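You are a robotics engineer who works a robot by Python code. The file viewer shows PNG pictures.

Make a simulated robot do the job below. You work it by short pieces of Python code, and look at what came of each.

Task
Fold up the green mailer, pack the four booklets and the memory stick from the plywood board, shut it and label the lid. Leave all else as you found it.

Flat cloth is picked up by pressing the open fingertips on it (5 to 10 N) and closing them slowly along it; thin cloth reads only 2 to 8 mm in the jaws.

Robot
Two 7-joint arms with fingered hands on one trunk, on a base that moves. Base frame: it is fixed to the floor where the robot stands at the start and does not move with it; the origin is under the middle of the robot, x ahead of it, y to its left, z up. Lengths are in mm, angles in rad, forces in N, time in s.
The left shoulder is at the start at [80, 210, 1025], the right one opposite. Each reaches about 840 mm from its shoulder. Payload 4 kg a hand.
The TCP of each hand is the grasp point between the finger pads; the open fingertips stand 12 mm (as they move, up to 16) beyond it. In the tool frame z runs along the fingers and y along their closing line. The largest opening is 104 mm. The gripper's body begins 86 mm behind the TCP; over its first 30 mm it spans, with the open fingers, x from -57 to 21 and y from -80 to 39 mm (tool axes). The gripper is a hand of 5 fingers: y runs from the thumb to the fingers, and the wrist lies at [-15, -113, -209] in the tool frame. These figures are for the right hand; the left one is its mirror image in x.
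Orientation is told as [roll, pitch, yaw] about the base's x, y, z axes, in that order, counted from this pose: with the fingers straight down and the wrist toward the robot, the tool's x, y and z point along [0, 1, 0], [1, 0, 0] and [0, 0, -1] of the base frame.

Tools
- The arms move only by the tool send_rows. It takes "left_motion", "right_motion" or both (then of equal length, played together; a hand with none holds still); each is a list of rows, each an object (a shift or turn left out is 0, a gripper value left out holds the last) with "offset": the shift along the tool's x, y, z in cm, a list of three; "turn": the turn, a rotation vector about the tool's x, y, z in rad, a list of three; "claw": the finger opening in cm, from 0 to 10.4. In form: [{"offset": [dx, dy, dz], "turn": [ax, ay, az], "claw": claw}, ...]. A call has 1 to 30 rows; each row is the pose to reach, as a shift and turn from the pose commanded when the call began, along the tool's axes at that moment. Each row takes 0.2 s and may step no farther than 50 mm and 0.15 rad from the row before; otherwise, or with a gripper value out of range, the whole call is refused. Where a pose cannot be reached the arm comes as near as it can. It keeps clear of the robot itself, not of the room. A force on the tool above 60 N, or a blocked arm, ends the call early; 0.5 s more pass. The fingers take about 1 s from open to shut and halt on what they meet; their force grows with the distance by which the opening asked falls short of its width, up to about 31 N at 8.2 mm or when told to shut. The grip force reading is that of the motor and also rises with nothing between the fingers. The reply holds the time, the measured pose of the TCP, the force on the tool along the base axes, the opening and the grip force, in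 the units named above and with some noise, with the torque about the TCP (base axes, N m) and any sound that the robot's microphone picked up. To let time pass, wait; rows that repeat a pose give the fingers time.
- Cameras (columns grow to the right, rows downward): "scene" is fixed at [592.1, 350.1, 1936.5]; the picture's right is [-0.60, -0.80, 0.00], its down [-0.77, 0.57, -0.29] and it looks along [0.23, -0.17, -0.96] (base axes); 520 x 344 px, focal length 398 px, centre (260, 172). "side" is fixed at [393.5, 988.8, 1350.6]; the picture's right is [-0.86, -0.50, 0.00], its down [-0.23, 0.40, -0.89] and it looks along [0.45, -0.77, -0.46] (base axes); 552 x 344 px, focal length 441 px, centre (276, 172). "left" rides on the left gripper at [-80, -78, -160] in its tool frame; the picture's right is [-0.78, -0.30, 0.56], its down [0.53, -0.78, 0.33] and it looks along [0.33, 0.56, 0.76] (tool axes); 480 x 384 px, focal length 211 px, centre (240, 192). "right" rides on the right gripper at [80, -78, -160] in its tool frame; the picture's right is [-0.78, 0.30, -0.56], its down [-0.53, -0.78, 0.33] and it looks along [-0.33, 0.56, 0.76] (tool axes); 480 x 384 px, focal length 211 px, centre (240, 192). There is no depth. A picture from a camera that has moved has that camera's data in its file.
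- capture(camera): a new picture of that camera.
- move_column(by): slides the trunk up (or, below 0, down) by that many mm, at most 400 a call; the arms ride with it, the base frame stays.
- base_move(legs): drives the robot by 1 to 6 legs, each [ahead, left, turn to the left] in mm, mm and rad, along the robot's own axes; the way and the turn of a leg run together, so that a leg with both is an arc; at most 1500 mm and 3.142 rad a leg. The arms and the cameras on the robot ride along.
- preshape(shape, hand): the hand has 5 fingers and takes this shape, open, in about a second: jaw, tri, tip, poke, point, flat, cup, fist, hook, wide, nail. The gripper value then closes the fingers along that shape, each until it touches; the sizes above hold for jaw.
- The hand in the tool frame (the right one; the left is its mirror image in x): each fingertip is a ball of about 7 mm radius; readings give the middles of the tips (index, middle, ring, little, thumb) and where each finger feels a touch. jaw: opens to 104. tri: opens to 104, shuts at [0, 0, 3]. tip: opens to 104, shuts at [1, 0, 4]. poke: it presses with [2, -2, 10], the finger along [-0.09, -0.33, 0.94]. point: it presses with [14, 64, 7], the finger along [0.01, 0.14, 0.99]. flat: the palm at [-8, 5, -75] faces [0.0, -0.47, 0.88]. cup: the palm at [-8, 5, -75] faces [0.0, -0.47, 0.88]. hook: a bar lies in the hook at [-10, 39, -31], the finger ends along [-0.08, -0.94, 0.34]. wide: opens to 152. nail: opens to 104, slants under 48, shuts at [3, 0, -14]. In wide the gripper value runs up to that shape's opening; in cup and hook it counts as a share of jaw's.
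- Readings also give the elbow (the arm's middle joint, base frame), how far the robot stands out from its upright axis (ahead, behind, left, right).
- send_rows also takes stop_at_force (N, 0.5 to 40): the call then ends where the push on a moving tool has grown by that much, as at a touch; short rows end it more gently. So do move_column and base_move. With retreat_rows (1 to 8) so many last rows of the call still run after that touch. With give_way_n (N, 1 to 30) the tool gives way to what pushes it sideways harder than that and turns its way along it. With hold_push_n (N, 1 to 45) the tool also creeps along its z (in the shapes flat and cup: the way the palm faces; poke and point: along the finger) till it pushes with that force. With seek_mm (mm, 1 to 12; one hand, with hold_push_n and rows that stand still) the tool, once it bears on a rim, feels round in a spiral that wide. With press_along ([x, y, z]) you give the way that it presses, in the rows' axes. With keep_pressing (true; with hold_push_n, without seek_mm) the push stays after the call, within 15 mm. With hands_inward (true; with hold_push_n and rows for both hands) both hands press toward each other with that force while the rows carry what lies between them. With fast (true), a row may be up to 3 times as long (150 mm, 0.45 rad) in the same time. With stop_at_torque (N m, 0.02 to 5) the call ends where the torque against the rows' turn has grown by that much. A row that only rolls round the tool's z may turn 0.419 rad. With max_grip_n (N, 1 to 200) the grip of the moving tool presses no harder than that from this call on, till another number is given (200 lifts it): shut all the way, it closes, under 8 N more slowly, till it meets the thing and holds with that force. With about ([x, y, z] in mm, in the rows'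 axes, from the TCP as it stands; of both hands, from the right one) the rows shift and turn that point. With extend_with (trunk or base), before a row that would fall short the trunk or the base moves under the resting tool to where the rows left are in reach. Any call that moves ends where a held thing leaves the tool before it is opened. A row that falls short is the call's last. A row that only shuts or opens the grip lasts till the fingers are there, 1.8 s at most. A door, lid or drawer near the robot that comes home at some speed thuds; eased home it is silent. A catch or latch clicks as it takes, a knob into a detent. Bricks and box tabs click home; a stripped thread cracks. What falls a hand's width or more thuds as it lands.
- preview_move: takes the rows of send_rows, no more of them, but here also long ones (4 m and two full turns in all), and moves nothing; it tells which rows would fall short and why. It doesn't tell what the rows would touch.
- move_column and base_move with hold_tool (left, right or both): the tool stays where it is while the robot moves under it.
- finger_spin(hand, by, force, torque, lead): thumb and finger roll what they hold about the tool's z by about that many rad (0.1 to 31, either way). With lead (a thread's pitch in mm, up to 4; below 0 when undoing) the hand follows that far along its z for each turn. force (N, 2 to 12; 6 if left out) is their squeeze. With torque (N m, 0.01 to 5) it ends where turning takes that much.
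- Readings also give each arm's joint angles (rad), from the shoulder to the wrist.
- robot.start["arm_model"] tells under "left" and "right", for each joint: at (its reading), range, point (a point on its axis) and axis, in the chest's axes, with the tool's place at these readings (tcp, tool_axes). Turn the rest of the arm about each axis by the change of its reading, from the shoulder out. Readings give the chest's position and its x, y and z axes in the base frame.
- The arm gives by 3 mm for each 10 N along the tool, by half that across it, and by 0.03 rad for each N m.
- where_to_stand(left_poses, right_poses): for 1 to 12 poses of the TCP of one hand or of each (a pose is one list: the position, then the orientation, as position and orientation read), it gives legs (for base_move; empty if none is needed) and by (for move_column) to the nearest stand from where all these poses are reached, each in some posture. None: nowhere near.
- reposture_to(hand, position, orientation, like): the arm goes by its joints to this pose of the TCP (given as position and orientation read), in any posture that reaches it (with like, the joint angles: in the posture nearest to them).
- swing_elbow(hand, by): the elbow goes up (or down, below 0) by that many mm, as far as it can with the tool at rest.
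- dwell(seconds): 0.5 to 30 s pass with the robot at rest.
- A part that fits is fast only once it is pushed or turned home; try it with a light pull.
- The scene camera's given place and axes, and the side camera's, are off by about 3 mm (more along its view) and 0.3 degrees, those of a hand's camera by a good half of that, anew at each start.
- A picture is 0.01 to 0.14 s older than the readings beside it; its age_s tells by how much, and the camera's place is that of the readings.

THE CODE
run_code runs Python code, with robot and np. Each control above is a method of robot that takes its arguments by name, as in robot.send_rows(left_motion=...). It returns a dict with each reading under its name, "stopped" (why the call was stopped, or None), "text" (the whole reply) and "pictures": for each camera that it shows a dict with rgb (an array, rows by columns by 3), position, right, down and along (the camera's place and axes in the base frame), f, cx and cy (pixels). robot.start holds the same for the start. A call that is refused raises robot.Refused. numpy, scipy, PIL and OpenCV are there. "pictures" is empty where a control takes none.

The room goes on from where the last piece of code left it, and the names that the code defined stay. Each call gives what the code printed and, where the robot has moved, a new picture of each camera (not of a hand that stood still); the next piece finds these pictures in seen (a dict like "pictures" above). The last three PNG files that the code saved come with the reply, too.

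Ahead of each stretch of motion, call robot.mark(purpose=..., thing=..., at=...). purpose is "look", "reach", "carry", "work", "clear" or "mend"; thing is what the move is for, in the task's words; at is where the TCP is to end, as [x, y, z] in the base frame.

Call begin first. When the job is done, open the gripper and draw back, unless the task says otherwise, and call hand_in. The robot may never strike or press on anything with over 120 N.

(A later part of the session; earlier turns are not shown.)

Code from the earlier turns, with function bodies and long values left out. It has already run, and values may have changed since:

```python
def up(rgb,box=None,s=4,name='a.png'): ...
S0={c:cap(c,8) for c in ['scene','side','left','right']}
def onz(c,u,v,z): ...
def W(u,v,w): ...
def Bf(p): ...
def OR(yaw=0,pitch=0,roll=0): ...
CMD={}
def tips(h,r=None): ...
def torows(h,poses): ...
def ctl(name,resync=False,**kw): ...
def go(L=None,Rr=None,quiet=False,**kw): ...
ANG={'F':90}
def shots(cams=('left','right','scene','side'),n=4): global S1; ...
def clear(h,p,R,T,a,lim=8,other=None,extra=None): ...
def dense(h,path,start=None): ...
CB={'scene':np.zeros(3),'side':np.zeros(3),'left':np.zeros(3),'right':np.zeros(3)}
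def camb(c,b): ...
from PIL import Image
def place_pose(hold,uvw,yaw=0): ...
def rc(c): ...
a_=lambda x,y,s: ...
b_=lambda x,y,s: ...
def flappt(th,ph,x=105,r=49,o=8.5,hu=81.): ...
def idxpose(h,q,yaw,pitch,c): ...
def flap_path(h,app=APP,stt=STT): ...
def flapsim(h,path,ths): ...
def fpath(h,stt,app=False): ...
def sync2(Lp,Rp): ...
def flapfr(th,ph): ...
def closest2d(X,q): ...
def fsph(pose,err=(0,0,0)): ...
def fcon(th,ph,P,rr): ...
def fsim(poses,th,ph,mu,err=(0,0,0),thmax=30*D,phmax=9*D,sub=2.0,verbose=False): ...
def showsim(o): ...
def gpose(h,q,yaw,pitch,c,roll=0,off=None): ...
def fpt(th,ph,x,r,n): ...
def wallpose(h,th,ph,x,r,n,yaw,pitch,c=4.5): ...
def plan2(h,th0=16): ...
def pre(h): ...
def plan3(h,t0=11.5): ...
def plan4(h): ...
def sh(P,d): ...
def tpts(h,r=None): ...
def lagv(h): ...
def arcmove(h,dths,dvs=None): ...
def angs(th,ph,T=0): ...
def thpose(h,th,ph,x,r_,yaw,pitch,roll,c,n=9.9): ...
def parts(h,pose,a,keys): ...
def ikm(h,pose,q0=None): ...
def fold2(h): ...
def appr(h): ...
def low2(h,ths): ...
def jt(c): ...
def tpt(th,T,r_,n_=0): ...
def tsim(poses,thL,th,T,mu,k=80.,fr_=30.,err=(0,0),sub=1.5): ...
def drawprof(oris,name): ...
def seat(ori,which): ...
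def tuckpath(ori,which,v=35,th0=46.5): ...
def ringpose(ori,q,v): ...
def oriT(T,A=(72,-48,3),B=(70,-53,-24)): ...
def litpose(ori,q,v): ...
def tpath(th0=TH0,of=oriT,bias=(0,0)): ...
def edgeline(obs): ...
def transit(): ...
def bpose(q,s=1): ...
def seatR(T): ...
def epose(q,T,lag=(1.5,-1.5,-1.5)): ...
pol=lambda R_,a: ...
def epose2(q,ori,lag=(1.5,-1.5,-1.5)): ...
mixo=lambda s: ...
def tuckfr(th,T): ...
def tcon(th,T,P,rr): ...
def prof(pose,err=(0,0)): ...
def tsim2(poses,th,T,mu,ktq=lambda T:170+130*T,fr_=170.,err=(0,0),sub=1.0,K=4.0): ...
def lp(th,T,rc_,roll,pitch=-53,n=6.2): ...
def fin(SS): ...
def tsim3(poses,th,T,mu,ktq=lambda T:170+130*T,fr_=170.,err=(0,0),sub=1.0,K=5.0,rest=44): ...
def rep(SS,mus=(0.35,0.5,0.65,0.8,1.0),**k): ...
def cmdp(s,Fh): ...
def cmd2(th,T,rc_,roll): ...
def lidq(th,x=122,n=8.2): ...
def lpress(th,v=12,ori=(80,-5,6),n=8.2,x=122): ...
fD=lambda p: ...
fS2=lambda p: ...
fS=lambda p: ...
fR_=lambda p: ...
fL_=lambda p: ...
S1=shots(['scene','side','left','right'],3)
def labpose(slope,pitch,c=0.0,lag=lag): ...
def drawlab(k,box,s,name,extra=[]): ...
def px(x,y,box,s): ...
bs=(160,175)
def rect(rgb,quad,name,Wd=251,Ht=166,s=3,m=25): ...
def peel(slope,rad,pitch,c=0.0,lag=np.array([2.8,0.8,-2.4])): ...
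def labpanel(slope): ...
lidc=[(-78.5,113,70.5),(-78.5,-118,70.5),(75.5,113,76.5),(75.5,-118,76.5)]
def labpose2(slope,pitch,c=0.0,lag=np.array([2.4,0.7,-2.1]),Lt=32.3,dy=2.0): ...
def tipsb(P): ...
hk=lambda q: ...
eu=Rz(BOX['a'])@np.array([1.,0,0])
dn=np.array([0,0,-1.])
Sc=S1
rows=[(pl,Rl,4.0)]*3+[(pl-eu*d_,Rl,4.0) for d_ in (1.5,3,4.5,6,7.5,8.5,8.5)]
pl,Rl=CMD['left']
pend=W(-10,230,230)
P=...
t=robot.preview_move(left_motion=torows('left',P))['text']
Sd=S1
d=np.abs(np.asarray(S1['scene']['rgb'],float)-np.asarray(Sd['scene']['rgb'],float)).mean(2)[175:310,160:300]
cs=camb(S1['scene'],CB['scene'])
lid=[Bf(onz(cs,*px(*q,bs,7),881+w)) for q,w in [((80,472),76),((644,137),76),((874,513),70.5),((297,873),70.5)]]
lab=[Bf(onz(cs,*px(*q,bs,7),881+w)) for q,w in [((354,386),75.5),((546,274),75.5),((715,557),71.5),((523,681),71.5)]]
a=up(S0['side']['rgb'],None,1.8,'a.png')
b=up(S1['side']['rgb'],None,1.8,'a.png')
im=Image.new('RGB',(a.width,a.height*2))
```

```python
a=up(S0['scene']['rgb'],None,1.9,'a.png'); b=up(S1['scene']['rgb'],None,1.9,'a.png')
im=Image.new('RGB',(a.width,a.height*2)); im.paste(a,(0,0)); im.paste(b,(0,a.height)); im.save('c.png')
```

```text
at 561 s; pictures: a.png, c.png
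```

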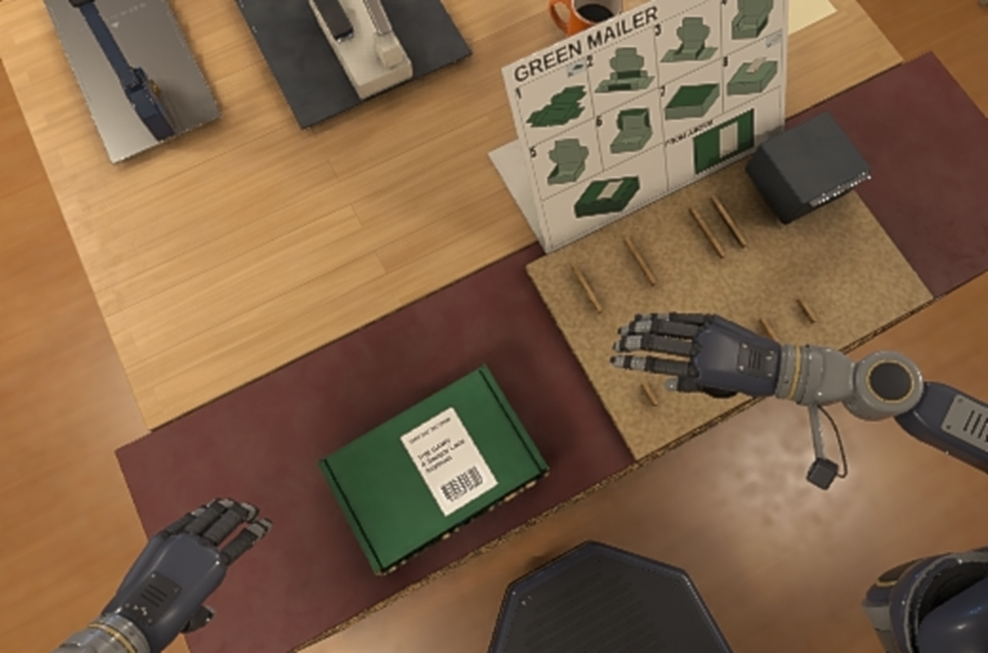

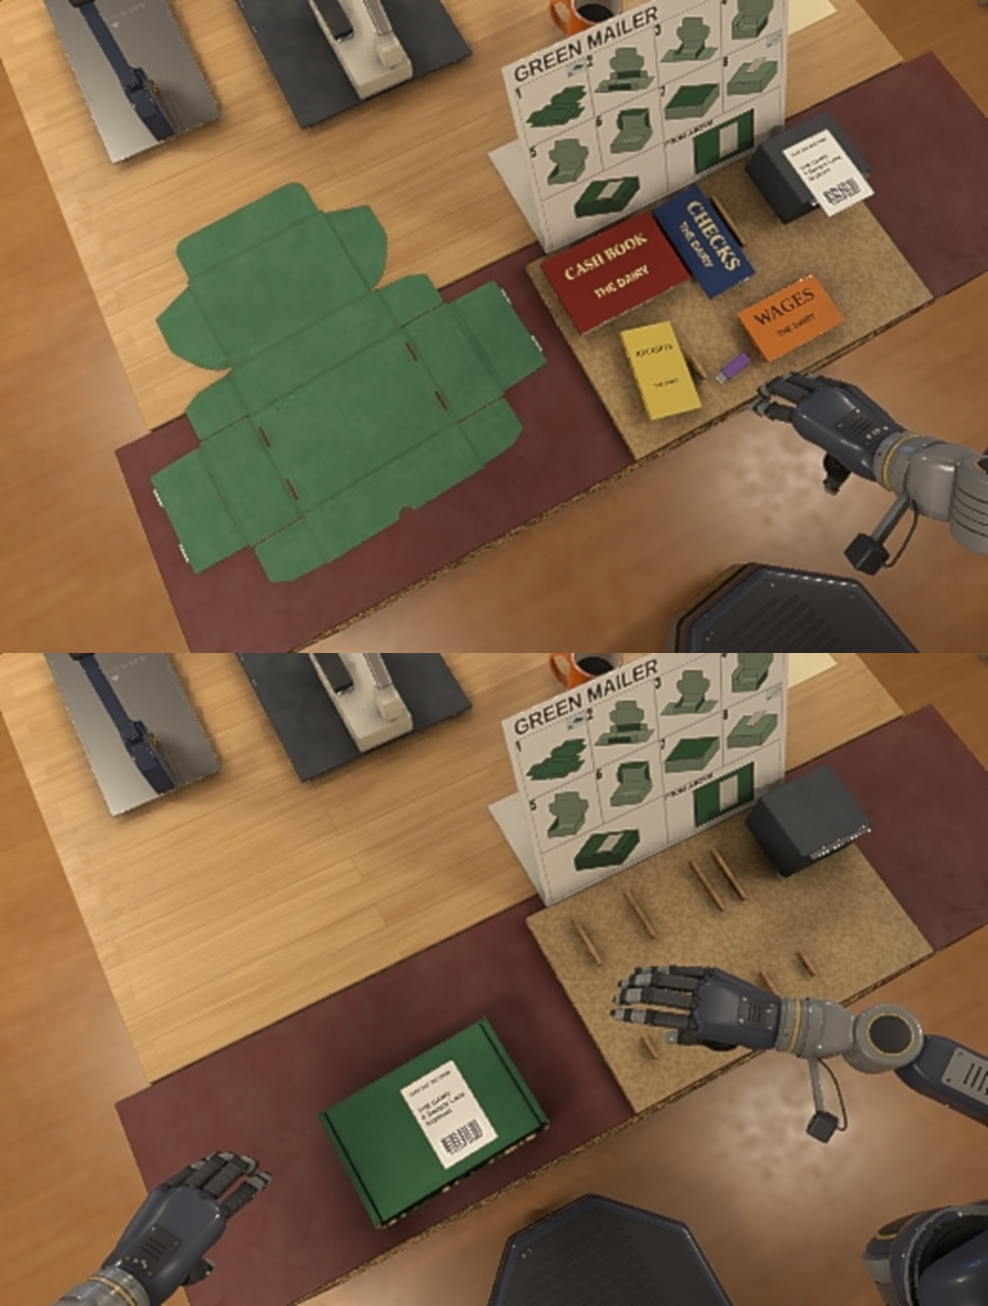

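Request:
hand_in()

```text
Handed in.
```

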